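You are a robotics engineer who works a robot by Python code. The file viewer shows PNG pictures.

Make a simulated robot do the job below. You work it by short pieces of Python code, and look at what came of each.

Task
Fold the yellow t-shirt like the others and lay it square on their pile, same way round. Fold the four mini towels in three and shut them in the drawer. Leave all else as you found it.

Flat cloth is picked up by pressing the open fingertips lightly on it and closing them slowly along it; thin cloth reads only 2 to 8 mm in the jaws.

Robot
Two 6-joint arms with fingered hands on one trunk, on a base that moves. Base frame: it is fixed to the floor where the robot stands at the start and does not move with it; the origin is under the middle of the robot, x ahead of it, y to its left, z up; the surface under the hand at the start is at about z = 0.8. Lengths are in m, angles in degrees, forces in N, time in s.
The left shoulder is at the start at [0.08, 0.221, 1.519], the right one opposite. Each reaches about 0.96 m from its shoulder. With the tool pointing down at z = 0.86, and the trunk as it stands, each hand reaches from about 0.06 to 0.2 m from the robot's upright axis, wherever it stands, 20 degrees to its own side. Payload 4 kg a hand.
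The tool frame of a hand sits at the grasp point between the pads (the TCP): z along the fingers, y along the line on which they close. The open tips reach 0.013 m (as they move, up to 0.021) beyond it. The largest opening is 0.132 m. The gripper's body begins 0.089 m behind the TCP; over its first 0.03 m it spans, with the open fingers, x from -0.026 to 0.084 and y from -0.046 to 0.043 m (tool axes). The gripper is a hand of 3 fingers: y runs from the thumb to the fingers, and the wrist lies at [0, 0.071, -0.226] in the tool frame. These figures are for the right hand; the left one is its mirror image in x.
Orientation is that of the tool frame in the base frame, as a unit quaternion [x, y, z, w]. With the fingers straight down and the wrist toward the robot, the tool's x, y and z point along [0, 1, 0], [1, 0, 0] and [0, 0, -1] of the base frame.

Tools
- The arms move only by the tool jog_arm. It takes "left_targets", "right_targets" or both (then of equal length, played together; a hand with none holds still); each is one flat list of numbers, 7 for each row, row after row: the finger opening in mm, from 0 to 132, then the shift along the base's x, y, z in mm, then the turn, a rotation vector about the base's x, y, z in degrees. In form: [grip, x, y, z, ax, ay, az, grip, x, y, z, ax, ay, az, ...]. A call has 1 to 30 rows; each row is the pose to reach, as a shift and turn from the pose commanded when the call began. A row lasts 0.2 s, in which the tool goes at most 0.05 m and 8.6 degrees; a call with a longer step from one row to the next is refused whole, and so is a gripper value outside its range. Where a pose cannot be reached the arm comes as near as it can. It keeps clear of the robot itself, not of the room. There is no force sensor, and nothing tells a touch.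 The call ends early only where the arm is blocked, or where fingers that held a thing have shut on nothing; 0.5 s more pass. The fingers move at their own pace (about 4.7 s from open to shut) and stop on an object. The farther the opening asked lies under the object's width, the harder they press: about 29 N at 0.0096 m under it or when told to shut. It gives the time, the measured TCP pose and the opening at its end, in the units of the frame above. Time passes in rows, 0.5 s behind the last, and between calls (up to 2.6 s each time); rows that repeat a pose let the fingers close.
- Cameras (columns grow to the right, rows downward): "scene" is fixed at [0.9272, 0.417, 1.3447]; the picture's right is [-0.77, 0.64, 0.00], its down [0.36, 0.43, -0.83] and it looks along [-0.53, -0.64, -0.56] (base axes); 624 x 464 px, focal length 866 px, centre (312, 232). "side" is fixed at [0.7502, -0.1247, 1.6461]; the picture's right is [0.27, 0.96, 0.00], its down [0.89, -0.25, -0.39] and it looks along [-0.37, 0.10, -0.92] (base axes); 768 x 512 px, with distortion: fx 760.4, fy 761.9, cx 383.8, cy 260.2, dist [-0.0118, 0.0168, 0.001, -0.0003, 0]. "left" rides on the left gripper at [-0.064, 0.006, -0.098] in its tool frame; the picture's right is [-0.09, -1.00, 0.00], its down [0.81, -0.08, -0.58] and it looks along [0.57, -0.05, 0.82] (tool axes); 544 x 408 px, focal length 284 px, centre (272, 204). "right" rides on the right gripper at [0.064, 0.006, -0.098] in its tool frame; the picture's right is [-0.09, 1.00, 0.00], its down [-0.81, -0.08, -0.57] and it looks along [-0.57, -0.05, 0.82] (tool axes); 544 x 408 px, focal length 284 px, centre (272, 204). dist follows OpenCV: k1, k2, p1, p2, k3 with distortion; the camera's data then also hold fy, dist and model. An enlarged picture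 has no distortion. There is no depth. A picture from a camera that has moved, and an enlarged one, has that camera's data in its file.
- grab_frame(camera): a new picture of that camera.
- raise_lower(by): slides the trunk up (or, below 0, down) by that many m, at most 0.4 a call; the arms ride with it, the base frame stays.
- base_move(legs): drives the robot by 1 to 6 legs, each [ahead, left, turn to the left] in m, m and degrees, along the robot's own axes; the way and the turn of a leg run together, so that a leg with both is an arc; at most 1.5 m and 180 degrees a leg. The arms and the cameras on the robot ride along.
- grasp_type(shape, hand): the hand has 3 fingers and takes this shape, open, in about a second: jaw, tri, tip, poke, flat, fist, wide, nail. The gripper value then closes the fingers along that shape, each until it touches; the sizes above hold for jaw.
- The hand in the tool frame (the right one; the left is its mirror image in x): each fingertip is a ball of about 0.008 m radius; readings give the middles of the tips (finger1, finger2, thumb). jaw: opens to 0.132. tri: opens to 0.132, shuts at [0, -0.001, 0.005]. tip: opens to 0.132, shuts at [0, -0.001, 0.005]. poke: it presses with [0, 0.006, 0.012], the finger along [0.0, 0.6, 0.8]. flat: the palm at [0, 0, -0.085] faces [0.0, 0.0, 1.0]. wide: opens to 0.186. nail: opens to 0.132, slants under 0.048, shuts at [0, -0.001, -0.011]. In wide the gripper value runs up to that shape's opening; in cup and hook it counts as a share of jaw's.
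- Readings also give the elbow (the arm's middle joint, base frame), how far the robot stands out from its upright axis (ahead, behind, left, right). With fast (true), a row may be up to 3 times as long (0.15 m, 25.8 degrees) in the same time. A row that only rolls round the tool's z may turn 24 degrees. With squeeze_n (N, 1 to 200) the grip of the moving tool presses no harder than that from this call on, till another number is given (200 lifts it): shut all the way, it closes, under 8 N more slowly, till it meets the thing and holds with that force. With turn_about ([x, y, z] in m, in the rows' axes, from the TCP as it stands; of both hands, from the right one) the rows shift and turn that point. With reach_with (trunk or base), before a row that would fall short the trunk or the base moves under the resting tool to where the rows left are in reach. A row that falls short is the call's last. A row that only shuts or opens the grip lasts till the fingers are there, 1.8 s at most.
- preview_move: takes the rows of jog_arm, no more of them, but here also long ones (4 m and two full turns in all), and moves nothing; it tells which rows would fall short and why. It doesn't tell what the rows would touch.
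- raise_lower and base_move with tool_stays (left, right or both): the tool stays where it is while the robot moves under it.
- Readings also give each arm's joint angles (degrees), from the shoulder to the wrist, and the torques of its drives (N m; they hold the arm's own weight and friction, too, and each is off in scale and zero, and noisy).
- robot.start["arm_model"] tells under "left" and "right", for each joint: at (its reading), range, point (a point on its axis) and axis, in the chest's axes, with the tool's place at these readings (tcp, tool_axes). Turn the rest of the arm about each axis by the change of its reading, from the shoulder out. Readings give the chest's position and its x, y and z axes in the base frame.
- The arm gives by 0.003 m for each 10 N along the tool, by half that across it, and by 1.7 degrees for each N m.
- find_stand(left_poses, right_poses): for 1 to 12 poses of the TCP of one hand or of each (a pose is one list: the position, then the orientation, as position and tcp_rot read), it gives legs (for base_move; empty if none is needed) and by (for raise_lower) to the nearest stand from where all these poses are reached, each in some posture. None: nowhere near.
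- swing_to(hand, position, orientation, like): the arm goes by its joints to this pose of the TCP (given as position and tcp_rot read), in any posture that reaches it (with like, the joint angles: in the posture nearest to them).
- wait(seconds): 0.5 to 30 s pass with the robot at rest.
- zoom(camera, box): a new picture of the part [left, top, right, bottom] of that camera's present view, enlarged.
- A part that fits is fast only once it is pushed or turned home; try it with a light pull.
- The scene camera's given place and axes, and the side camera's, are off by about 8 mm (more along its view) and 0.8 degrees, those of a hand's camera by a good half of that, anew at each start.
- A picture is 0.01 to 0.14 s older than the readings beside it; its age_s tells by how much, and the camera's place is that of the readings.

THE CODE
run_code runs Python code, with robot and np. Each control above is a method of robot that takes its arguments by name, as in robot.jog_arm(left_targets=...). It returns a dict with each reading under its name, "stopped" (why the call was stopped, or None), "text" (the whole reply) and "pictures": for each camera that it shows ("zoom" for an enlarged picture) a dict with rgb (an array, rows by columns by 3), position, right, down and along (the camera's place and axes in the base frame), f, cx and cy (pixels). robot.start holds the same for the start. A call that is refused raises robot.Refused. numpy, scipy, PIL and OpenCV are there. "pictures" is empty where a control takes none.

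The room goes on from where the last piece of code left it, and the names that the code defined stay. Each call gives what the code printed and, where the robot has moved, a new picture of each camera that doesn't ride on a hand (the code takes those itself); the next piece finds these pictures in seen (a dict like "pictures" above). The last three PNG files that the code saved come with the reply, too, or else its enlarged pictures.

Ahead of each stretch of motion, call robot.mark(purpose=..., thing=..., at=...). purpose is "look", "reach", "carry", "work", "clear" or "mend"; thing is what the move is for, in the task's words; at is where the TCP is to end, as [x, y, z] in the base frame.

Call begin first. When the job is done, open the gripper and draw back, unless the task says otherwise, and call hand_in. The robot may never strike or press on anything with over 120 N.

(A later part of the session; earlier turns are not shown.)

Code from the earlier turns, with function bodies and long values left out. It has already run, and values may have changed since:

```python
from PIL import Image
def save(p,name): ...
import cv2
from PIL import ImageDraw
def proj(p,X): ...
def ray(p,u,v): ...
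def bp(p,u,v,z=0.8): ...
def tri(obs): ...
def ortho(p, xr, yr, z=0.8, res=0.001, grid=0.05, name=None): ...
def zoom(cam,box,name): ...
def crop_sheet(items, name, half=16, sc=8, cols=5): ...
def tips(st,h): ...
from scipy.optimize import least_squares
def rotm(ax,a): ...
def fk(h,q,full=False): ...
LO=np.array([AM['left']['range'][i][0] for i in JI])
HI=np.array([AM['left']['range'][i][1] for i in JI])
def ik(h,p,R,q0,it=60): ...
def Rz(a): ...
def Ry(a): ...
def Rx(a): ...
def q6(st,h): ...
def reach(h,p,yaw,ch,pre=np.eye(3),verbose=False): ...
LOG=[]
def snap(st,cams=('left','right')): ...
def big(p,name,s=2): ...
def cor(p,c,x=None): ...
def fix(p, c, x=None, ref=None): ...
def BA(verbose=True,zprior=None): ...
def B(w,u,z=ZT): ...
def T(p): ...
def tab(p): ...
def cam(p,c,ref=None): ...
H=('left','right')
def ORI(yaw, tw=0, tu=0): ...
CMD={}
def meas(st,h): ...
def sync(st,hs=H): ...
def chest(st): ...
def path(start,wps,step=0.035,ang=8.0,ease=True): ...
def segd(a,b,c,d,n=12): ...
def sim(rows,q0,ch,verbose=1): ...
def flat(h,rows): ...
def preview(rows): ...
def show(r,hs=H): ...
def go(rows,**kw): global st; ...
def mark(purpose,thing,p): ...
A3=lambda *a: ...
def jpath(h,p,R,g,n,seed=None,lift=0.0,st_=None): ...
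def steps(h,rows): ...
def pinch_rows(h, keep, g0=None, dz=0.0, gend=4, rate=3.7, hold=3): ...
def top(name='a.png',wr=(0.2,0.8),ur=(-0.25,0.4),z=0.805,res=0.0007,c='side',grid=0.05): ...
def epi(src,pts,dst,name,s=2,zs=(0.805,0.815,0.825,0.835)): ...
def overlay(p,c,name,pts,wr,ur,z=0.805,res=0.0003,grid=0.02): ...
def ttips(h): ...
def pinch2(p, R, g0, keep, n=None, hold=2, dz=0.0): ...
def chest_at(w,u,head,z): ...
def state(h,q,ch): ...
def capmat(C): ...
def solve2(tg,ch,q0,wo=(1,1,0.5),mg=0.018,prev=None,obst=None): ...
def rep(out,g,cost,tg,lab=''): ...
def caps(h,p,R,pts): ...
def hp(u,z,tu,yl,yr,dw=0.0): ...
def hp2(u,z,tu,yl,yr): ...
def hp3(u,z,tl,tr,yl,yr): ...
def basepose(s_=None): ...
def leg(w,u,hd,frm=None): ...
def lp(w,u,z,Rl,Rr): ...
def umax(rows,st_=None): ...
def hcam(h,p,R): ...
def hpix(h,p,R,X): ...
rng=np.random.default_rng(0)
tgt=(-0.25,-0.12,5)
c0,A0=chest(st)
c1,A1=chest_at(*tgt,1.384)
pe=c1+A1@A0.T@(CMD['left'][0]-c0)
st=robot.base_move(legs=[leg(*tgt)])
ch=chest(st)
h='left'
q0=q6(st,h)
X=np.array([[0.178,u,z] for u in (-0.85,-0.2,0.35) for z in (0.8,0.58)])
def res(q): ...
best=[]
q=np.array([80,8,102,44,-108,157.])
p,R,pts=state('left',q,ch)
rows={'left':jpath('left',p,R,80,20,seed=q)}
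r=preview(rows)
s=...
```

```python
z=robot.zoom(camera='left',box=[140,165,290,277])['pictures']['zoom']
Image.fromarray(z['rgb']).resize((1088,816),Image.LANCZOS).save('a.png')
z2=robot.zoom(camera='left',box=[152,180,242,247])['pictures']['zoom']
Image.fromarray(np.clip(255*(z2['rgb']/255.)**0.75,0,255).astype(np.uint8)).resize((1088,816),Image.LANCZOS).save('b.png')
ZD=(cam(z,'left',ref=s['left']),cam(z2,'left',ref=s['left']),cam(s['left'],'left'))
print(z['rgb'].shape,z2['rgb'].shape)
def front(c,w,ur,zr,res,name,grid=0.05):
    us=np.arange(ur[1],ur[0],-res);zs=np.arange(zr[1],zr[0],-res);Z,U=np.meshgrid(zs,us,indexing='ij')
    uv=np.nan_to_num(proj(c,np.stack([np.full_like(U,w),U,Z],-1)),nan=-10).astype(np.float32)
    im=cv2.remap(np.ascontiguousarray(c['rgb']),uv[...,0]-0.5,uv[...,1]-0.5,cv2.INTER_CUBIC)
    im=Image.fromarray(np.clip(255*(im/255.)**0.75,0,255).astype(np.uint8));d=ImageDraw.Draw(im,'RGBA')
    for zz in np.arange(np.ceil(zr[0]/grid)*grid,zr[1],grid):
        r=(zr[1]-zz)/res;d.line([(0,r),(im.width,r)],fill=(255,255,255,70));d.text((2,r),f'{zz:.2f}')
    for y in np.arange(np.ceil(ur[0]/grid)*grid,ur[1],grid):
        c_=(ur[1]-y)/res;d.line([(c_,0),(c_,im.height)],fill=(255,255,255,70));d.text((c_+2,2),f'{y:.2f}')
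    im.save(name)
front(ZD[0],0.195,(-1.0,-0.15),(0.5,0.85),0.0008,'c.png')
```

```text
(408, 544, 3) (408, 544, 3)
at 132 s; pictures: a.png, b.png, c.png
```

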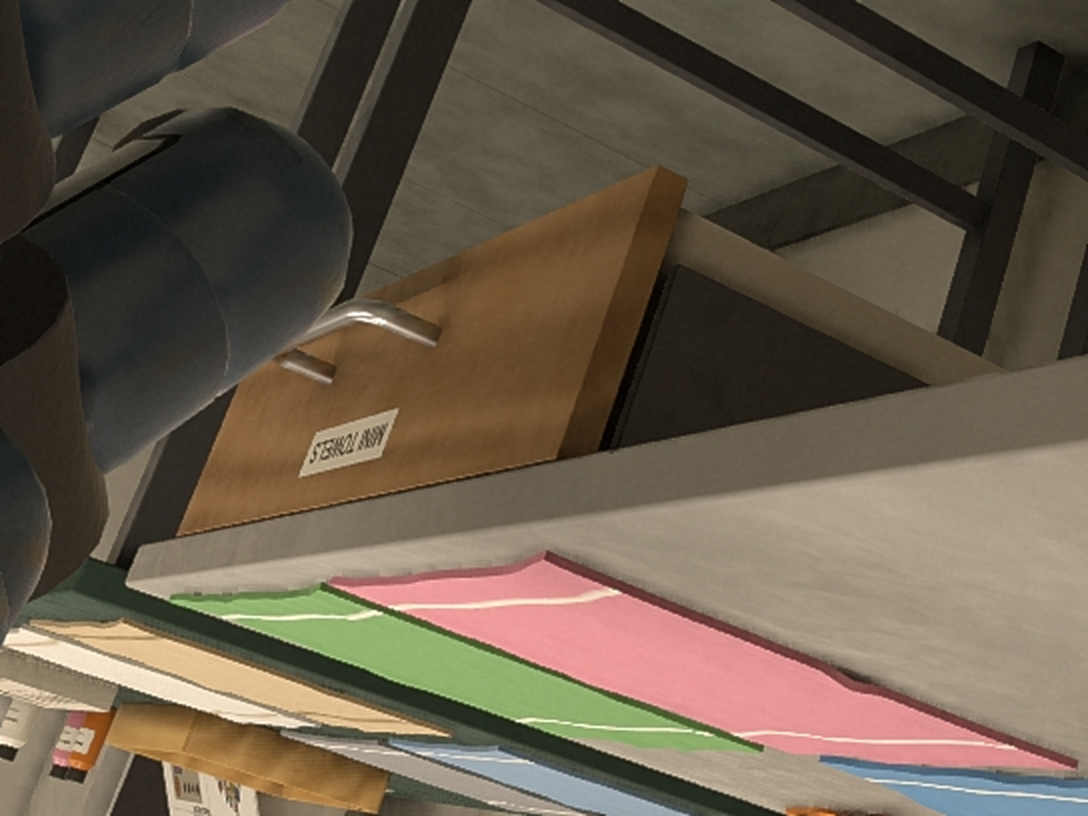

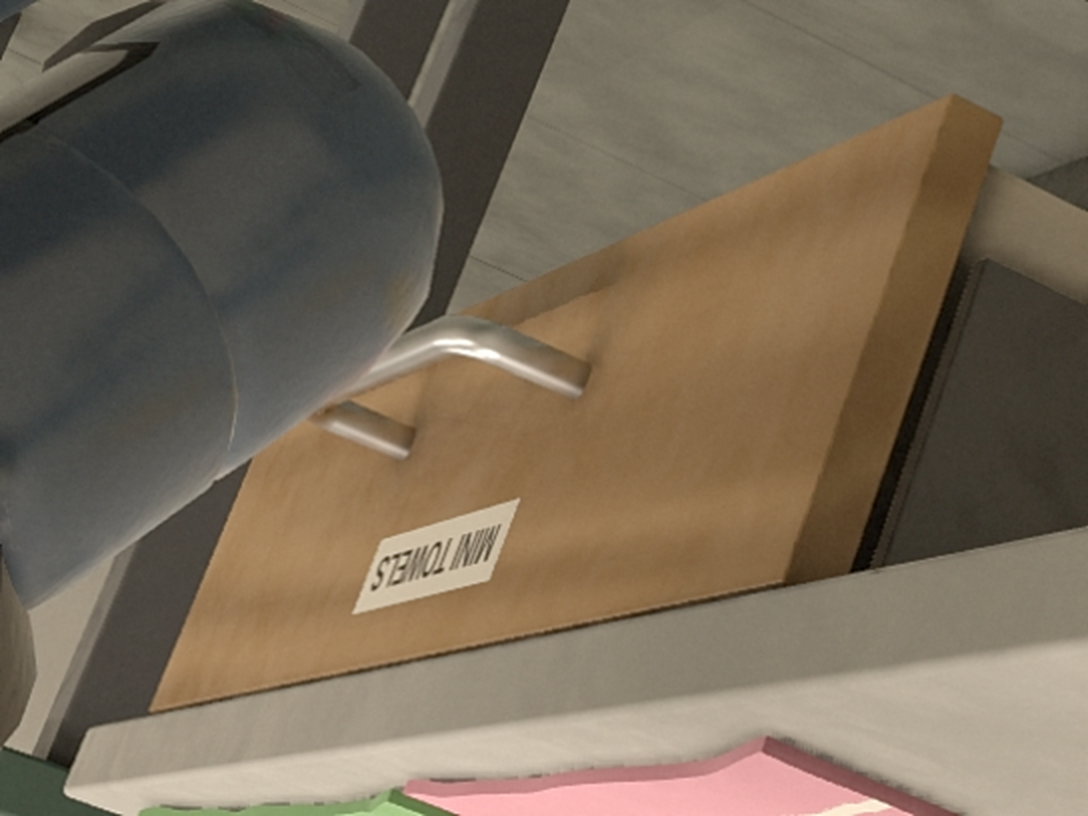

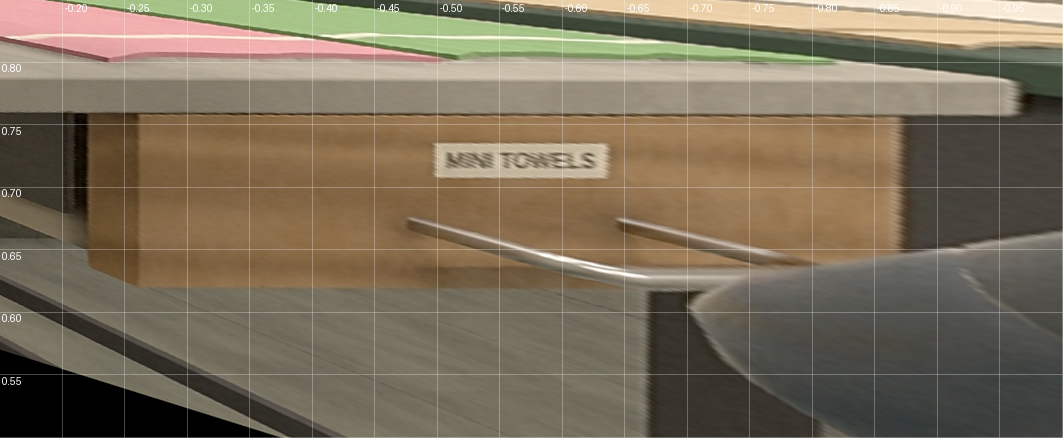

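```python
WALL=5
def keyposes(uR,uL,wn,wf,ud,wdn,wdf,far='right'):
    W=uL-uR;out={}
    for lab,u,z,tu,w1,w2,tw in [('pR',uR+0.012,0.812,-6,wn,wf,0),('top1',uR+W/3,0.89,15,wn,wf,0),('l1',uL-W/3-0.02,0.832,38,wn,wf,0),('pL',uL-0.012,0.812,6,wn,wf,0),('l2',uR+W/3+0.02,0.84,-38,wn,wf,0),('rg',uR+W/3+0.01,0.82,-20,wn,wf,0),('hi',ud,0.93,-5,wdn+0.1,wdf+0.1,-5),('dr',ud,0.69,-25,wdn,wdf,-12)]:
        wl,wr=(w1,w2) if far=='right' else (w2,w1)
        out[lab]={'left':(A3(wl,u,z),ORI(95,tw,tu)),'right':(A3(wr,u,z),ORI(-95,tw,tu))}
    return out
def evalbase(b,zc,K,verbose=False):
    ch_=chest_at(*b,zc);q={'left':np.array([-8,10,110,34,-100,100.]),'right':np.array([-20,40,60,26,-78,120.])};tot=[]
    for lab,tg in K.items():
        out,g,cost=solve2(tg,ch_,q);q={h:out[h][0] for h in H};tot.append(cost)
        if verbose:rep(out,g,cost,tg,lab)
    return np.round(tot,1)
K=keyposes(-0.515,-0.2415,0.25,0.43,-0.34,-0.08,0.10)
import time;t0=time.time()
for b in [(-0.33,-0.28,0),(-0.33,-0.36,10),(-0.33,-0.45,20),(-0.30,-0.55,35)]:
    for zc in (1.25,1.38): print(b,zc,evalbase(b,zc,K))
print(time.time()-t0)
```

```text
(-0.33, -0.28, 0) 1.25 [0.1 0.  0.4 0.2 0.8 0.  0.3 0. ]
(-0.33, -0.28, 0) 1.38 [ 2.5  0.1  4.8  7.   5.6  2.2 67.4 12.6]
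(-0.33, -0.36, 10) 1.25 [0.  0.  0.1 0.  0.1 0.  0.8 0.1]
(-0.33, -0.36, 10) 1.38 [ 0.2  0.   3.2  4.2  1.4  0.3 76.7 17.1]
(-0.33, -0.45, 20) 1.25 [0.  0.  0.1 0.  0.1 0.  2.  0.1]
(-0.33, -0.45, 20) 1.38 [0.1 0.  3.4 4.1 0.1 0.  0.1 0.1]
(-0.3, -0.55, 35) 1.25 [0.  0.  0.  0.  0.  0.  4.4 0.1]
(-0.3, -0.55, 35) 1.38 [0.1 0.  1.5 0.6 0.1 0.  0.1 0.1]
6.146737813949585
at 132 s; pictures: none, as the robot has not moved
```

```python
def ikall(h,p,R,ch_,n=12,seed=1):
    rg=np.random.default_rng(seed);c,A=ch_;S=[]
    for k in range(n):
        q,e,pts=ik(h,A.T@(p-c),A.T@R,rg.uniform(LO*0.8,HI*0.8),80)
        if e<5e-4 and not any(np.abs(q-s_).max()<3 for s_ in S):S.append(q)
    return S
for b in [(-0.33,-0.28,3),(-0.36,-0.33,8)]:
  ch_=chest_at(*b,1.26)
  for yaw in (180,0):
    for th in (35,50,65,80):
        R=ORI(yaw,-th,0);S=ikall('right',A3(0.14,-0.49,0.69),R,ch_)
        for q in S:
            o=[q.round().astype(int).tolist()];qq=q
            for w in np.arange(0.10,-0.23,-0.04):
                qq,e,pts=ik('right',ch_[1].T@(A3(w,-0.49,0.69)-ch_[0]),ch_[1].T@R,qq)
                if e>1e-3:o.append(('fail',round(w,2)));break
            print(b,yaw,th,o,qq.round().astype(int).tolist(),'elb',(ch_[0]+pts@ch_[1].T)[2].round(2),'wr',(ch_[0]+pts@ch_[1].T)[4].round(2))
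```

```text
(-0.33, -0.28, 3) 180 35 [[1, -28, 111, -12, -9, -168], ('fail', np.float64(0.02))] [2, -46, 119, -5, 2, -172] elb [-0.48 -0.5   0.97] wr [-0.17 -0.49  0.83]
(-0.33, -0.28, 3) 0 35 [[2, -11, 112, 0, -106, 1], ('fail', np.float64(-0.22))] [9, -66, 135, -1, -69, -6] elb [-0.56 -0.46  1.07] wr [-0.26 -0.49  0.91]
(-0.33, -0.28, 3) 0 50 [[2, -20, 115, 0, -85, 1], ('fail', np.float64(-0.18))] [8, -66, 130, 1, -49, -5] elb [-0.57 -0.47  1.07] wr [-0.28 -0.49  0.89]
(-0.33, -0.28, 3) 0 65 [[1, -27, 113, -1, -62, 2], ('fail', np.float64(-0.14))] [7, -66, 121, 4, -30, -7] elb [-0.57 -0.47  1.07] wr [-0.31 -0.49  0.85]
(-0.33, -0.28, 3) 0 80 [[1, -30, 106, -2, -36, 3], ('fail', np.float64(-0.18))] [5, -66, 108, 119, -2, -121] elb [-0.57 -0.48  1.07] wr [-0.37 -0.49  0.79]
(-0.36, -0.33, 8) 180 35 [[-5, -26, 110, -53, -16, -125], ('fail', np.float64(-0.1))] [-107, -48, 119, -59, -115, -57] elb [-0.14 -0.76  0.98] wr [-0.28 -0.48  0.83]
(-0.36, -0.33, 8) 180 35 [[-5, -26, 110, 127, 16, 55], ('fail', np.float64(-0.1))] [-107, -48, 119, 121, 115, 123] elb [-0.14 -0.76  0.98] wr [-0.28 -0.48  0.83]
(-0.36, -0.33, 8) 180 50 [[-7, -28, 102, -135, -22, -43], ('fail', np.float64(-0.06))] [-107, -44, 108, -75, -115, -60] elb [-0.15 -0.75  0.97] wr [-0.27 -0.49  0.78]
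(-0.36, -0.33, 8) 180 50 [[-7, -28, 102, 45, 22, 137], ('fail', np.float64(-0.06))] [-107, -44, 108, 105, 115, 120] elb [-0.15 -0.75  0.97] wr [-0.27 -0.49  0.78]
(-0.36, -0.33, 8) 180 65 [[-9, -26, 89, 24, 44, 158], ('fail', np.float64(-0.06))] [-107, -38, 95, 105, 115, 126] elb [-0.17 -0.72  0.94] wr [-0.28 -0.48  0.72]
(-0.36, -0.33, 8) 180 65 [[-9, -26, 89, -156, -44, -22], ('fail', np.float64(-0.06))] [-107, -38, 95, -75, -115, -54] elb [-0.17 -0.72  0.94] wr [-0.28 -0.48  0.72]
(-0.36, -0.33, 8) 180 80 [[-9, -19, 73, 16, 68, 166], ('fail', np.float64(-0.06))] [-107, -31, 79, 108, 115, 134] elb [-0.18 -0.68  0.92] wr [-0.28 -0.47  0.66]
(-0.36, -0.33, 8) 0 35 [[0, -9, 110, 1, -106, 9], ('fail', np.float64(-0.22))] [-107, -52, 134, 4, -79, 132] elb [-0.14 -0.78  1.  ] wr [-0.28 -0.48  0.92]
(-0.36, -0.33, 8) 0 50 [[-2, -18, 113, -2, -86, 10], ('fail', np.float64(-0.18))] [-107, -48, 129, -5, -89, 146] elb [-0.14 -0.77  0.98] wr [-0.28 -0.46  0.89]
(-0.36, -0.33, 8) 0 65 [[-4, -24, 111, -6, -63, 14], ('fail', np.float64(-0.1))] [-107, -50, 122, -22, -85, 122] elb [-0.14 -0.77  0.99] wr [-0.27 -0.49  0.85]
(-0.36, -0.33, 8) 0 80 [[-7, -27, 105, -15, -39, 23], ('fail', np.float64(-0.1))] [-107, -40, 111, -19, -105, 151] elb [-0.16 -0.73  0.95] wr [-0.29 -0.45  0.8 ]
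at 132 s; pictures: none, as the robot has not moved
```

```python
for b in [(-0.52,-0.30,0),(-0.55,-0.33,5),(-0.58,-0.34,8)]:
  ch_=chest_at(*b,1.26)
  for yaw,th in ((0,60),(0,70)):
        R=ORI(yaw,-th,0);q,e,pts=ik('right',ch_[1].T@(A3(0.14,-0.49,0.69)-ch_[0]),ch_[1].T@R,[0,10,90,0,-70,0])
        o=[q.round().astype(int).tolist(),round(e,4)];qq=q
        for w in np.arange(0.10,-0.23,-0.04):
            qq,e,pts=ik('right',ch_[1].T@(A3(w,-0.49,0.69)-ch_[0]),ch_[1].T@R,qq)
            if e>1e-3:o.append(('fail',round(w,2)));break
        print(b,yaw,th,o,qq.round().astype(int).tolist(),'elb',(ch_[0]+pts@ch_[1].T)[2].round(2),'wr',(ch_[0]+pts@ch_[1].T)[4].round(2))
sd=cam(LOG[37]['side'],'side');print([bp(sd,u,0,0).round(2) for u in (0,200,400)])
b=(-0.55,-0.33,5);c0,A0=chest(st);c1,A1=chest_at(*b,1.384)
for h in H:print(h,c1+A1@A0.T@(CMD[h][0]-c0))
```

```text
(-0.52, -0.3, 0) 0 60 [[-4, 6, 85, -1, -72, 4], np.float64(0.0001)] [-27, -48, 124, -10, -59, 31] elb [-0.67 -0.63  0.98] wr [-0.38 -0.49  0.86]
(-0.52, -0.3, 0) 0 70 [[-4, 2, 85, -3, -57, 5], np.float64(0.0)] [-43, -50, 119, -26, -50, 57] elb [-0.63 -0.7   0.99] wr [-0.41 -0.49  0.83]
(-0.55, -0.33, 5) 0 60 [[-2, 8, 83, -2, -71, 7], np.float64(0.0001)] [-31, -45, 124, -13, -63, 41] elb [-0.64 -0.68  0.97] wr [-0.38 -0.49  0.86]
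(-0.55, -0.33, 5) 0 70 [[-2, 5, 82, -4, -57, 9], np.float64(0.0)] [-45, -46, 119, -28, -55, 63] elb [-0.61 -0.73  0.97] wr [-0.41 -0.49  0.83]
(-0.58, -0.34, 8) 0 60 [[1, 11, 79, -3, -70, 8], np.float64(0.0002)] [-24, -42, 123, -12, -64, 36] elb [-0.66 -0.67  0.96] wr [-0.38 -0.49  0.86]
(-0.58, -0.34, 8) 0 70 [[0, 8, 78, -5, -56, 9], np.float64(0.0)] [-34, -44, 118, -25, -54, 54] elb [-0.64 -0.7   0.96] wr [-0.41 -0.49  0.83]
[array([-0.63, -1.03, -0.  ]), array([-0.67, -0.48,  0.  ]), array([-0.7 ,  0.07, -0.  ])]
left [-0.3587694   0.22585817  0.90393502]
right [ 0.12555159 -0.21646116  0.97101311]
at 132 s; pictures: none, as the robot has not moved
```

```python
b=(-0.55,-0.29,4)
Rh=ORI(0,-65,0);hb=A3(0.13,-0.49,0.69);pre=hb-Rh[:,2]*0.11
mark('reach','drawer',pre)
st=robot.base_move(legs=[leg(*b)]);print(st['stopped'],basepose());sync(st);print(CMD['right'][0])
st=robot.raise_lower(by=-0.11);print(st['stopped'],chest(st)[0]);sync(st);show(st)
rr=jpath('right',pre,Rh,50,26,seed=[-2,-5,95,0,-65,7],lift=0.0)
pl=A3(-0.06,-0.12,0.97)
rl=jpath('left',pl,ORI(150,-10,5),30,26,seed=[0,8,102,20,-100,150])
rows={'left':rl,'right':rr}
for h in H:print(steps(h,rows[h]),np.array([r[0] for r in rows[h]])[::3].round(2).tolist())
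r=preview(rows);sim(rows,{h:q6(st,h) for h in H},chest(st),4)
```

```text
None (np.float64(-0.5516546153723633), np.float64(-0.29037085828018283), 4.200000000000001)
[ 0.12368925 -0.18522087  0.9694    ]
None [-0.54897379 -0.28924696  1.2741    ]
t 137.2 stopped None
left [-0.3557  0.2631  0.7934] d [0. 0. 0.] dR [0. 0. 0.] gap 0.0792 q [80, 8, 102, 44, -108, 157] tq [0.32, 11.43, 6.84, 0.46, 0.23, -0.08]
   tips [[-0.0117, 0.0473, 0.0046], [0.0121, 0.0478, 0.0054], [-0.0002, -0.0488, 0.004]] z [0.7929 0.8056 0.78  ]
right [ 0.1234 -0.1855  0.8607] d [0. 0. 0.] dR [0. 0. 0.] gap 0.045 q [-21, 40, 69, 26, -79, 139] tq [0.63, 16.96, 3.86, 0.35, 0.58, -0.12]
   tips [[0.0122, 0.0312, 0.0062], [-0.0119, 0.0297, 0.0041], [0.0, -0.0318, 0.0037]] z [0.8546 0.8566 0.857 ]
(np.float64(0.028), np.float64(3.6)) [[-0.35, 0.26, 0.8], [-0.31, 0.25, 0.81], [-0.25, 0.23, 0.82], [-0.19, 0.2, 0.85], [-0.14, 0.14, 0.87], [-0.1, 0.08, 0.9], [-0.07, 0.01, 0.92], [-0.06, -0.06, 0.95], [-0.06, -0.11, 0.97]]
(np.float64(0.021), np.float64(6.1)) [[0.13, -0.2, 0.85], [0.14, -0.24, 0.83], [0.15, -0.29, 0.8], [0.15, -0.35, 0.78], [0.14, -0.4, 0.77], [0.12, -0.44, 0.76], [0.1, -0.46, 0.75], [0.06, -0.48, 0.74], [0.04, -0.49, 0.74]]
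every row is in reach
left fingertips at the last pose, as now bent (base frame): [[-0.116, -0.053, 0.955], [-0.134, -0.068, 0.955], [-0.063, -0.131, 0.975]]
right fingertips at the last pose, as now bent (base frame): [[-0.109, -0.468, 0.762], [-0.117, -0.491, 0.761], [-0.139, -0.471, 0.705]]
 0 l [78, 8, 103, 43, -108, 157] e0 dq2 elb[-0.48, 0.03, 0.91] wr[-0.43, 0.36, 0.99] | r [-20, 39, 69, 26, -78, 136] e0 dq3 elb[-0.21, -0.39, 1.01] wr[0.09, -0.26, 1.08] | gap 0.319 upper/upper
 4 l [68, 9, 107, 41, -107, 158] e0 dq3 elb[-0.46, 0.03, 0.91] wr[-0.36, 0.33, 1.02] | r [-17, 33, 73, 23, -77, 119] e0 dq5 elb[-0.24, -0.42, 0.98] wr[0.08, -0.29, 1.04] | gap 0.324 upper/upper
 8 l [54, 9, 112, 37, -105, 159] e0 dq4 elb[-0.44, 0.02, 0.91] wr[-0.27, 0.28, 1.06] | r [-14, 25, 80, 18, -76, 96] e0 dq6 elb[-0.28, -0.45, 0.95] wr[0.05, -0.34, 1.0] | gap 0.329 upper/upper
12 l [38, 10, 118, 33, -103, 160] e0 dq4 elb[-0.42, 0.0, 0.91] wr[-0.2, 0.2, 1.09] | r [-9, 15, 87, 13, -75, 71] e0 dq7 elb[-0.33, -0.47, 0.92] wr[0.01, -0.39, 0.96] | gap 0.331 upper/upper
16 l [22, 10, 125, 29, -101, 161] e0 dq4 elb[-0.4, -0.02, 0.91] wr[-0.15, 0.1, 1.13] | r [-5, 5, 94, 8, -73, 45] e0 dq6 elb[-0.39, -0.49, 0.91] wr[-0.05, -0.44, 0.93] | gap 0.332 upper/upper
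20 l [8, 11, 130, 25, -100, 162] e0 dq3 elb[-0.38, -0.04, 0.91] wr[-0.15, 0.01, 1.16] | r [-2, -3, 101, 3, -72, 22] e0 dq5 elb[-0.44, -0.5, 0.9] wr[-0.1, -0.47, 0.91] | gap 0.332 upper/upper
24 l [-3, 11, 134, 23, -99, 163] e0 dq2 elb[-0.38, -0.06, 0.91] wr[-0.16, -0.06, 1.17] | r [1, -9, 105, 0, -71, 6] e0 dq3 elb[-0.48, -0.51, 0.9] wr[-0.14, -0.49, 0.9] | gap 0.312 fing/wrist
25 l [-5, 11, 135, 22, -98, 163] e0 dq2 elb[-0.38, -0.06, 0.91] wr[-0.16, -0.07, 1.18] | r [2, -10, 106, -1, -71, 3] e0 dq3 elb[-0.49, -0.51, 0.9] wr[-0.14, -0.49, 0.9] | gap 0.305 fing/wrist
at 137 s; pictures: scene, side
```

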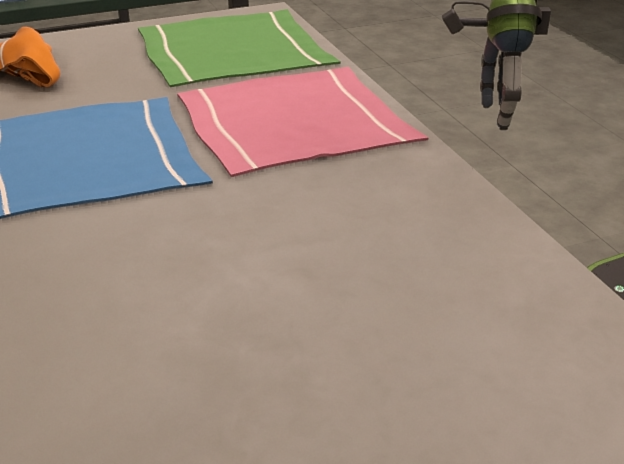

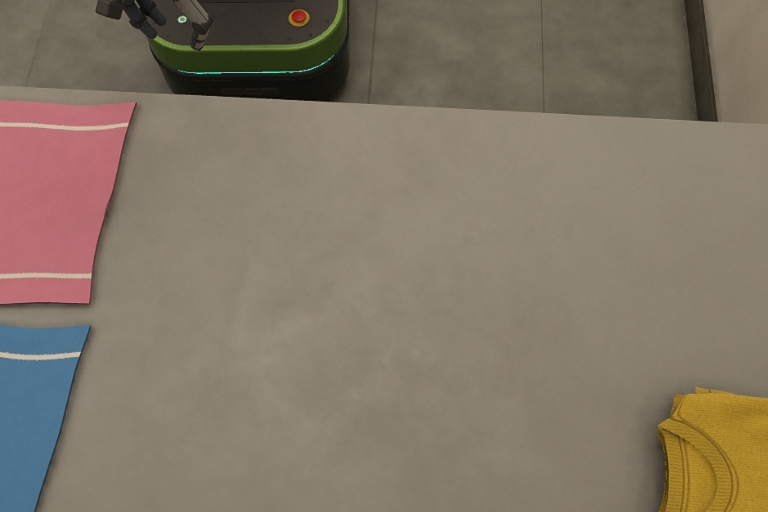

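```python
n=22
rr=jpath('right',pre,Rh,50,n,seed=[-2,-5,95,0,-65,7]);p0=CMD['right'][0]
rr=[(A3(p0[0]+(pre[0]-p0[0])*min(1,(i+1)/n*1.3),r[0][1],r[0][2]),r[1],r[2]) for i,r in enumerate(rr)]
rl=jpath('left',pl,ORI(150,-10,5),30,n,seed=[0,8,102,20,-100,150])
rows={'left':rl,'right':rr};print(steps('right',rr),steps('left',rl))
r=preview(rows)
if 'every row' in r['text']:
    go(rows);s=snap(st);big(s['left'],'a.png',2);big(s['right'],'b.png',2)
```

```text
(np.float64(0.025), np.float64(7.2)) (np.float64(0.033), np.float64(4.3))
every row is in reach
left fingertips at the last pose, as now bent (base frame): [[-0.116, -0.053, 0.955], [-0.134, -0.068, 0.955], [-0.063, -0.131, 0.975]]
right fingertips at the last pose, as now bent (base frame): [[-0.109, -0.468, 0.762], [-0.117, -0.491, 0.761], [-0.139, -0.471, 0.705]]
t 142.9 stopped None
left [-0.0598 -0.1195  0.9693] d [ 0.3  0.5 -0.7] dR [-0.2 -0.1  0.1] gap 0.0288 q [-4, 11, 136, 23, -98, 163] tq [0.9, 11.09, 6.06, 0.32, 0.87, -0.17]
   tips [[-0.0127, 0.0228, 0.0056], [0.0121, 0.0231, 0.0062], [-0.001, -0.0243, 0.0038]] z [0.9594 0.9586 0.9704]
right [ 0.0306 -0.4901  0.7361] d [ 0.3 -0.1 -0.4] dR [ 0.1 -0.1 -0.2] gap 0.0497 q [1, -11, 107, -1, -71, 3] tq [0.38, 4.02, 4.24, -0.03, 0.63, -0.01]
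   tips [[0.0128, 0.033, 0.0046], [-0.0123, 0.0326, 0.0056], [0.0007, -0.0342, 0.004]] z [0.7641 0.7633 0.7034]
at 143 s; pictures: scene, side, a.png, b.png
```

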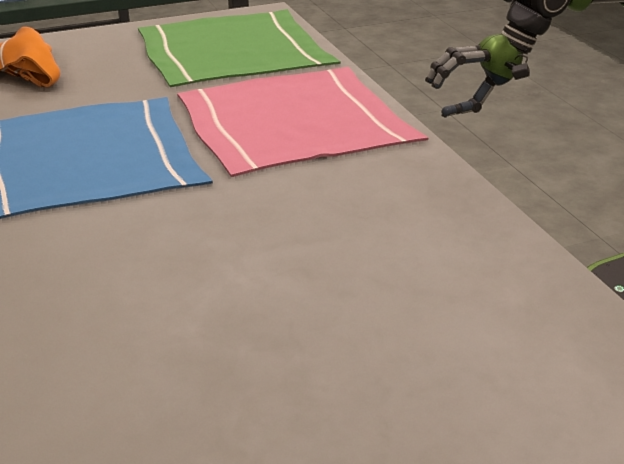

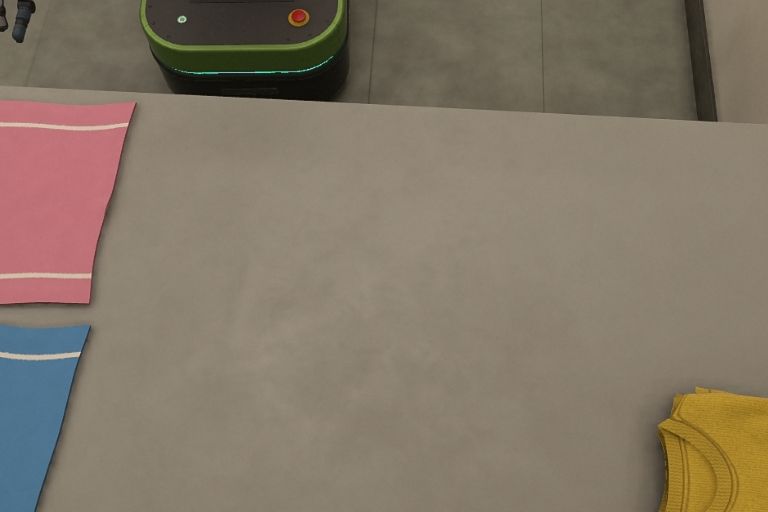

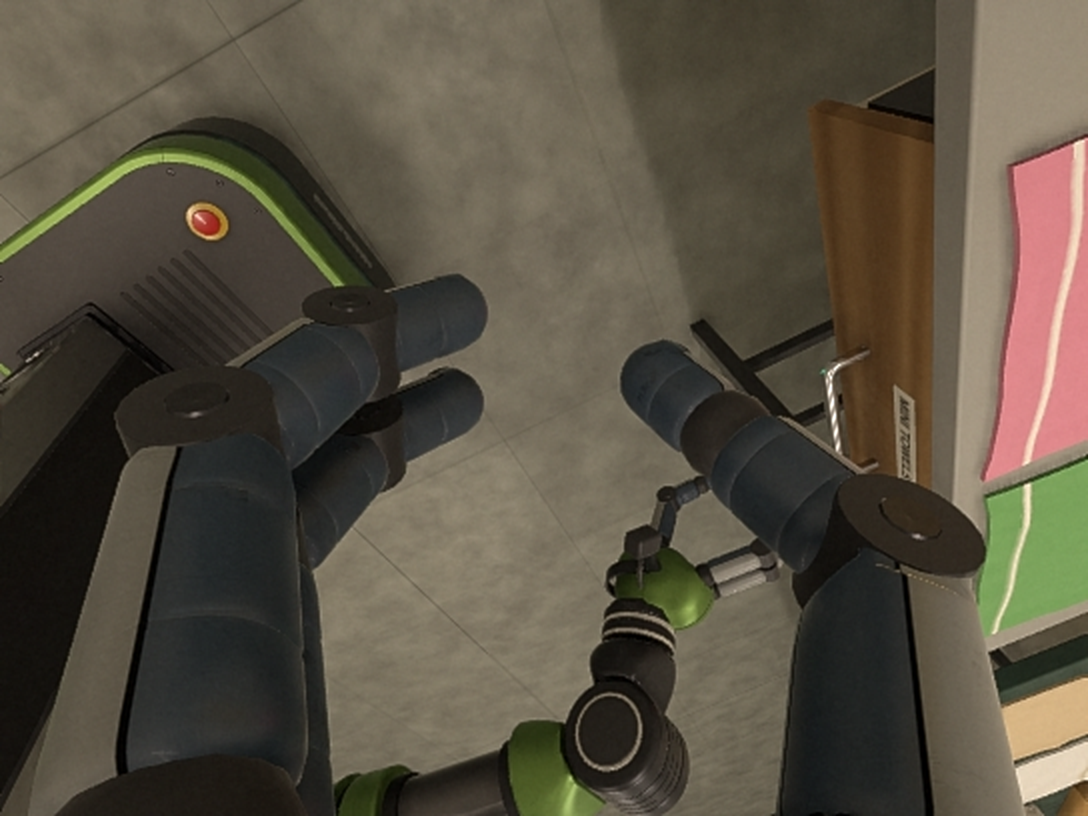

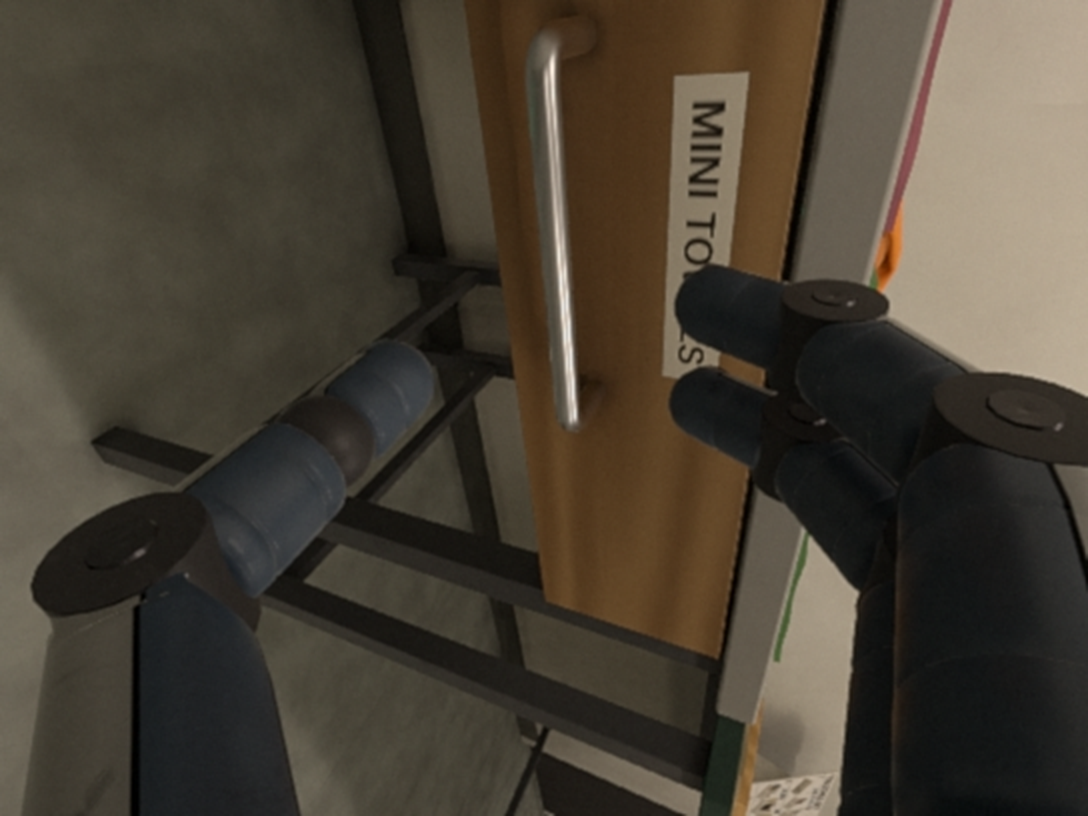

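```python
cl=cam(s['left'],'left');cr=cam(s['right'],'right')
z=robot.zoom(camera='left',box=[385,160,485,235])['pictures']['zoom'];big(z,'a.png',2);zl=cam(z,'left',ref=s['left'])
print('post1 foot',tri([(cl,866/2,353/2),(cr,580/2,35/2),(ZD[1],585/2,378/2)]))
print('post2 foot',tri([(cl,875/2,464/2),(cr,590/2,398/2),(ZD[1],410/2,442/2)]))
print('bend1',tri([(cl,829/2,371/2),(cr,546/2,50/2),(ZD[1],455/2,338/2)]))
print('label',tri([(cl,893/2,386/2),(cr,674/2,76/2),(ZD[1],520/2,499/2)]),tri([(cl,913/2,396/2),(cr,748/2,72/2),(ZD[1],488/2,580/2)]))
print('front bottom-left',tri([(cl,811/2,108/2),(ZD[1],952/2,94/2)]))
print('front bottom-right',tri([(cr,545/2,600/2),(ZD[1],952/2,94/2)])[0])
def bpw(c,u,v,w):
    d=ray(c,u,v);o=np.asarray(c['position']);return o+d*(w-o[0])/d[0]
for uv in [(545,600),(719,657),(825,0),(465,0)]:print(uv,bpw(cr,uv[0]/2,uv[1]/2,0.18).round(3))
print([bpw(cr,u/2,v/2,0.135).round(4) for u,v in[(545,90),(556,250),(568,415)]])
```

```text
post1 foot (array([ 0.18254934, -0.43935298,  0.68399928]), [array([-0.3, -1.4]), array([-1.1,  2.1]), array([-2.6,  3.8])])
post2 foot (array([ 0.18425493, -0.60628601,  0.68070715]), [array([ 0.1, -0.2]), array([-0.7,  0.2]), array([-0.9,  1.4])])
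bend1 (array([ 0.14425432, -0.4399431 ,  0.68708998]), [array([-0.6,  0. ]), array([-1.3,  0.2]), array([0.8, 2.9])])
label (array([ 0.18149965, -0.45377151,  0.72093308]), [array([-0.2, -1. ]), array([-0.9,  1.4]), array([-2. ,  2.6])]) (array([ 0.18180317, -0.45172142,  0.74586121]), [array([0.1, 1.1]), array([-2.1, -1.7]), array([0.7, 1.2])])
front bottom-left (array([ 0.18542393, -0.23086936,  0.63378123]), [array([-1.2,  0.6]), array([2.3, 2.6])])
front bottom-right [ 0.56541904 -1.335536    0.30631685]
(545, 600) [ 0.18  -0.802  0.638]
(719, 657) [ 0.18  -0.8    0.769]
(825, 0) [ 0.18  -0.434  0.769]
(465, 0) [ 0.18  -0.424  0.639]
[array([ 0.135 , -0.4503,  0.6909]), array([ 0.135 , -0.5036,  0.6906]), array([ 0.135 , -0.5811,  0.6904])]
at 143 s; pictures: a.png
```

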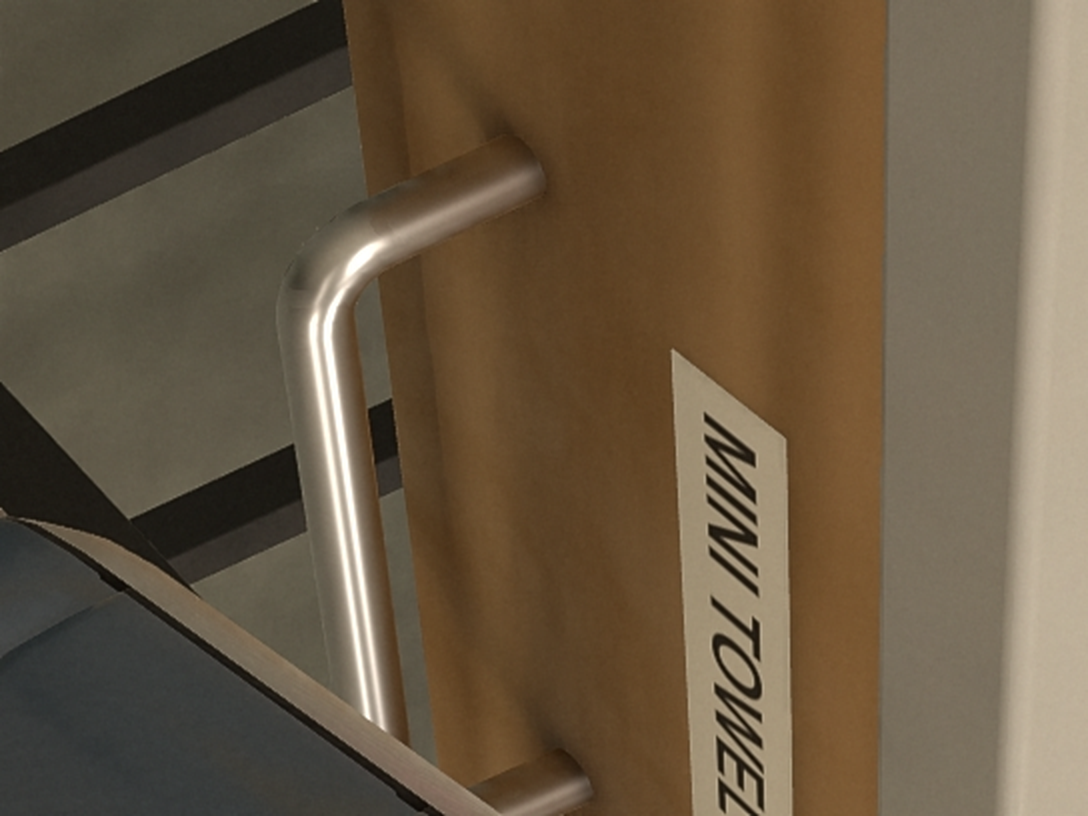

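```python
def plane(c,a,b):
    n_=np.cross(ray(c,*a),ray(c,*b));return n_/np.linalg.norm(n_),np.asarray(c['position'])
P1=plane(zl,(318/2,350/2),(370/2,710/2));P2=plane(cr,(545/2,90/2),(568/2,415/2))
hb=np.linalg.solve(np.array([P1[0],P2[0],[0,1,0]]),[P1[0]@P1[1],P2[0]@P2[1],-0.52]);print(hb)
assert abs(hb[0]-0.141)<0.005 and abs(hb[2]-0.688)<0.004
pg=hb+Rh[:,2]*0.008
mark('reach','drawer',pg)
r1=path(CMD['right'],[(pg-Rh[:,2]*0.04,Rh,38,4),(pg,Rh,36,3)])+[(pg,Rh,0)]
go({'right':r1})
s=snap(st);big(s['right'],'b.png',1.5)
z=robot.zoom(camera='left',box=[365,150,485,240])['pictures']['zoom'];big(z,'a.png',1.5)
```

```text
[ 0.14307519 -0.52        0.68689343]
t 147.0 stopped None
right [ 0.1545 -0.5203  0.6792] d [ 4.2 -0.3 -4.3] dR [ 0.2  0.1 -0.1] gap 0.0007 q [6, 9, 76, 1, -60, -2] tq [0.8, 9.13, 5.76, 0.04, 0.71, -0.04]
   tips [[0.0117, 0.0023, 0.0028], [-0.0123, 0.0037, 0.0027], [0.0004, -0.0041, 0.0008]] z [0.6801 0.6814 0.6751]
at 147 s; pictures: scene, side, b.png, a.png
```

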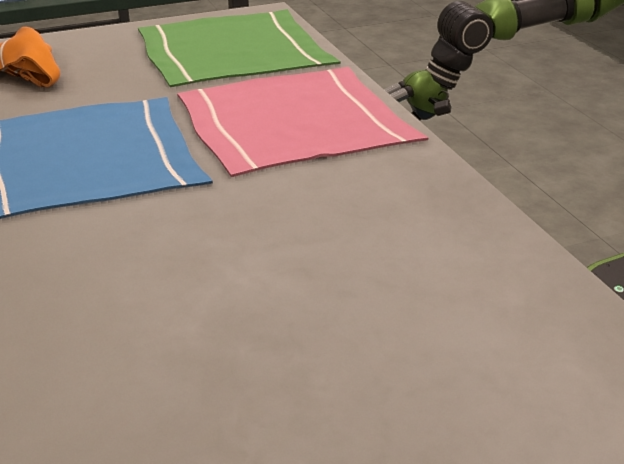

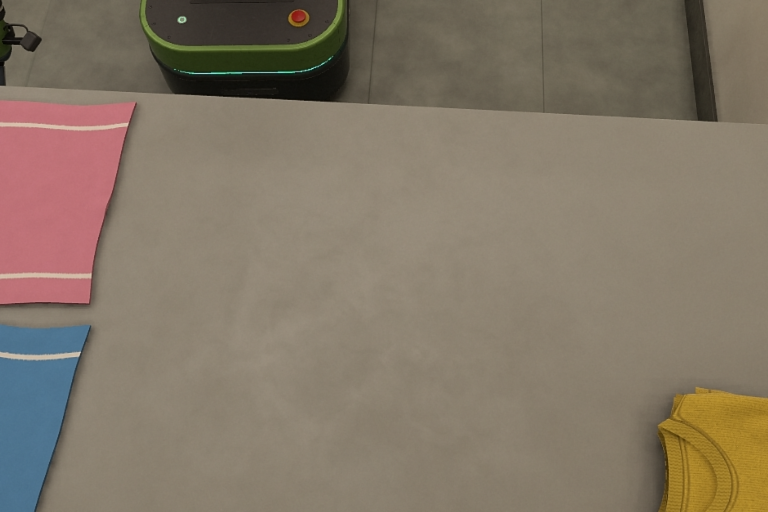

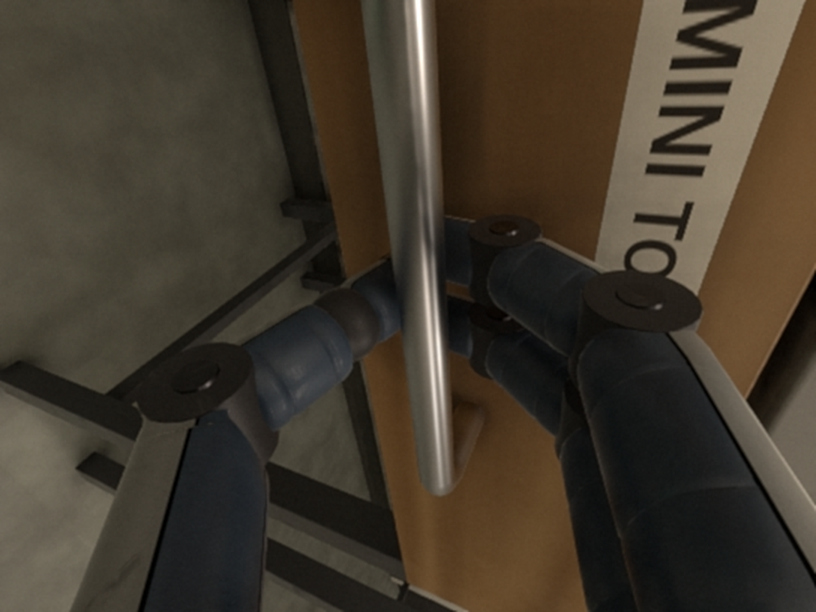

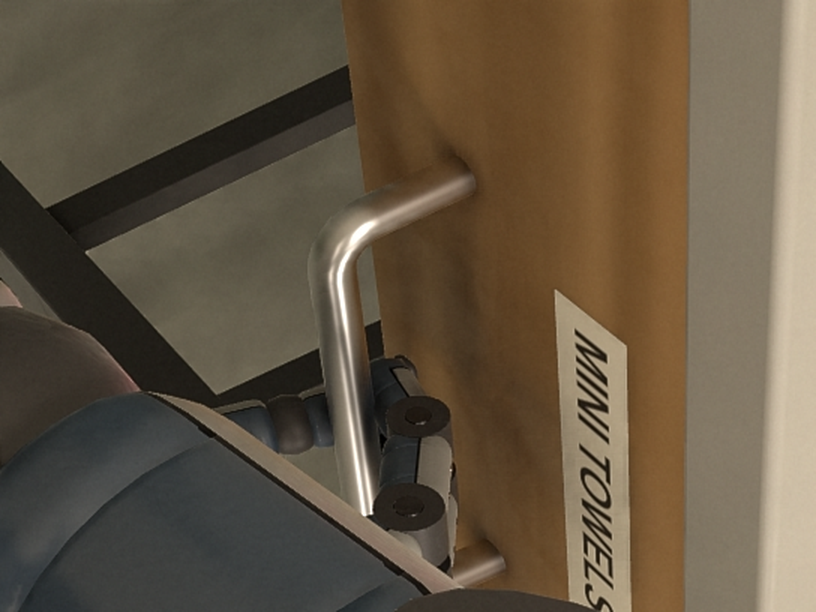

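```python
ds=[0.004,0.012,0.025,0.045,0.07,0.10,0.13,0.16,0.19,0.215,0.233,0.245,0.25]
r2=[(pg+[-d,0,-0.002],Rh,0) for d in ds]
r=preview({'right':r2})
mark('work','drawer',r2[-1][0]);go({'right':r2})
s=snap(st);big(s['right'],'b.png',1.5);big(s['left'],'a.png',2)
```

```text
every row is in reach
right fingertips at the last pose, as now bent (base frame): [[-0.254, -0.45, 0.682], [-0.262, -0.473, 0.682], [-0.263, -0.46, 0.677]]
t 150.1 stopped None
right [-0.0919 -0.5203  0.6787] d [ 7.7 -0.3 -2.8] dR [ 0.1 -0.1 -0.2] gap 0.0 q [9, -29, 110, 2, -56, -5] tq [0.67, -8.48, 4.72, 0.01, -0.49, -0.03]
   tips [[0.0119, 0.0045, 0.0032], [-0.012, 0.0051, 0.0045], [0.0002, -0.0033, 0.0004]] z [0.6815 0.6814 0.6755]
at 150 s; pictures: scene, side, b.png, a.png
```

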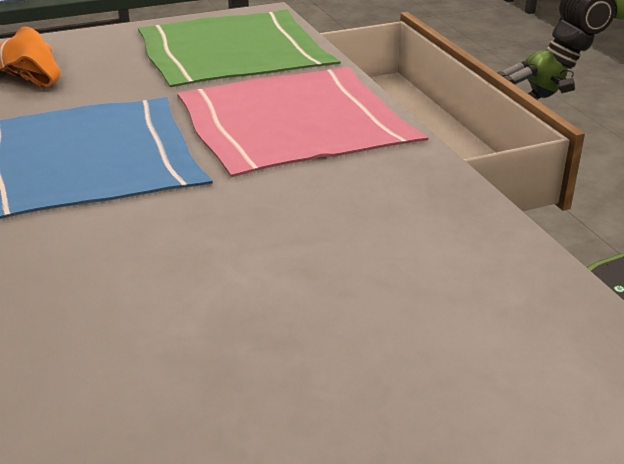

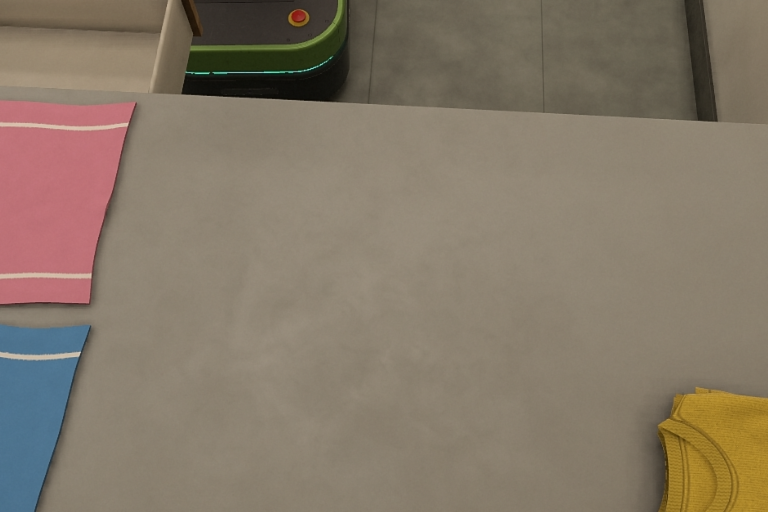

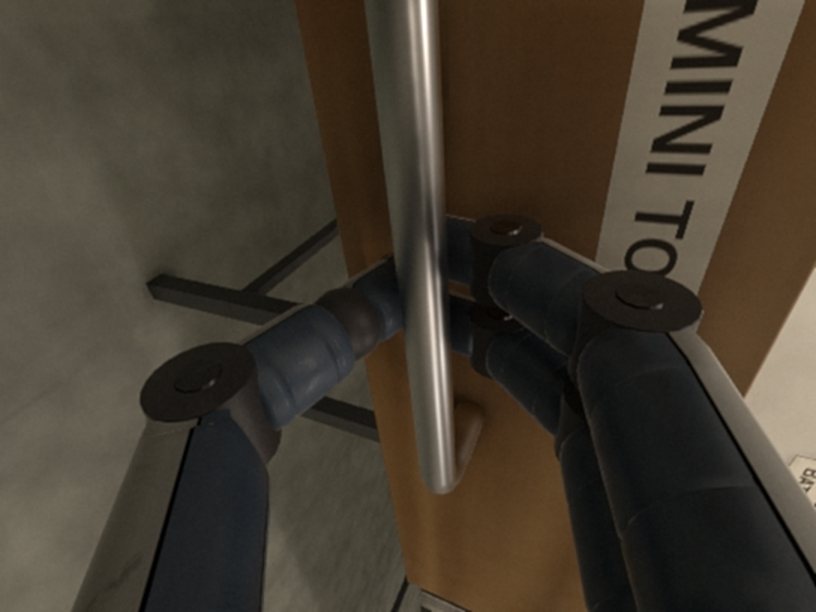

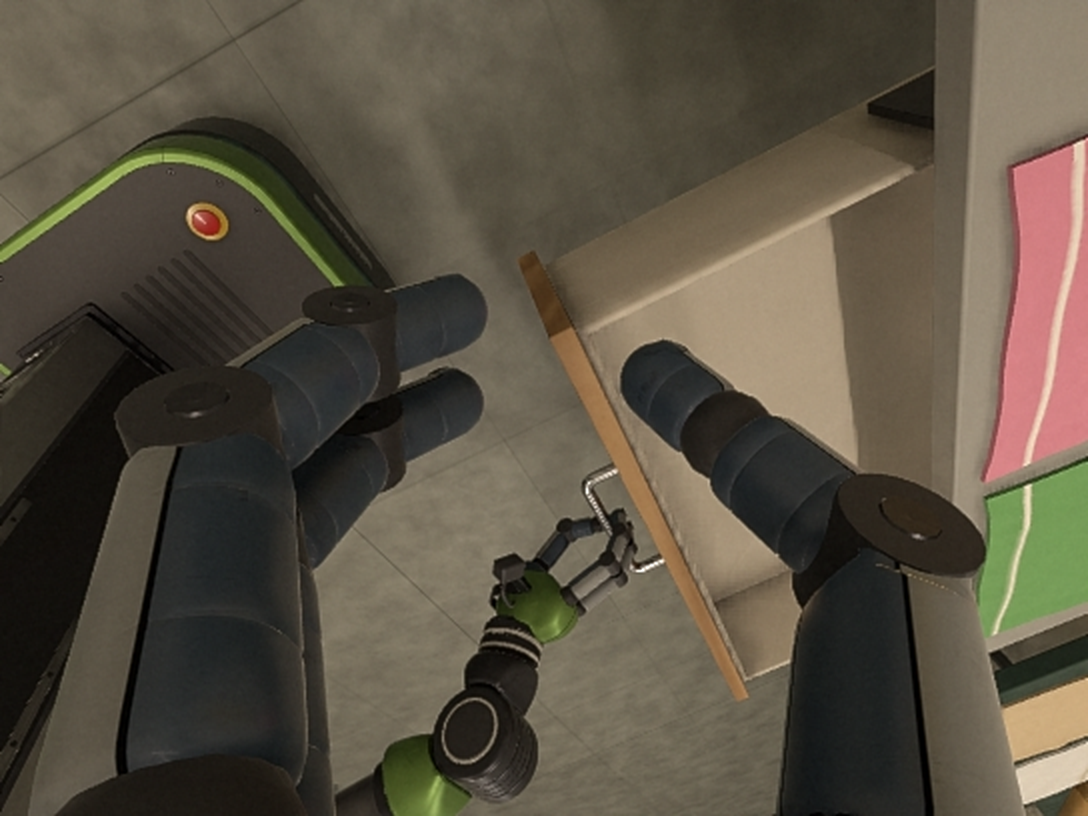

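```python
cl=cam(s['left'],'left')
ps=robot.grab_frame(camera='scene')['pictures']['scene'];sc=cam(ps,'scene')
pd=robot.grab_frame(camera='side')['pictures']['side'];sd=cam(pd,'side')
z=robot.zoom(camera='scene',box=[310,0,610,223])['pictures']['zoom'];big(z,'a.png',1.7);zs=cam(z,'scene',ref=ps)
z=robot.zoom(camera='left',box=[360,20,540,155])['pictures']['zoom'];big(z,'b.png',2);zl=cam(z,'left',ref=s['left'])
print('inner front-left top',tri([(cl,590/2,333/2),(sc,566,139)]))
print('inner front-right top',tri([(cl,748/2,678/2),(sc,402,22)]))
print('inner front-right bottom',tri([(cl,716/2,603/2),(sc,398,72)]))
print([bp(cl,u/2,v/2,0.652).round(3) for u,v in [(831,216),(858,470)]])
print([bp(cl,u/2,v/2,0.755).round(3) for u,v in [(831,213),(915,166)]])
```

```text
inner front-left top (array([-0.03932328, -0.2438844 ,  0.75798926]), [array([-0.6, -0.4]), array([-0.4, -0.4])])
inner front-right top (array([-0.03967326, -0.78915081,  0.75541599]), [array([0.1, 0.3]), array([0.1, 0.4])])
inner front-right bottom (array([-0.0331433 , -0.78165563,  0.65433648]), [array([-0., -0.]), array([ 0., -0.])])
[array([ 0.183, -0.314,  0.652]), array([ 0.181, -0.644,  0.652])]
[array([ 0.126, -0.246,  0.755]), array([ 0.18 , -0.243,  0.755])]
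at 150 s; pictures: a.png, b.png
```

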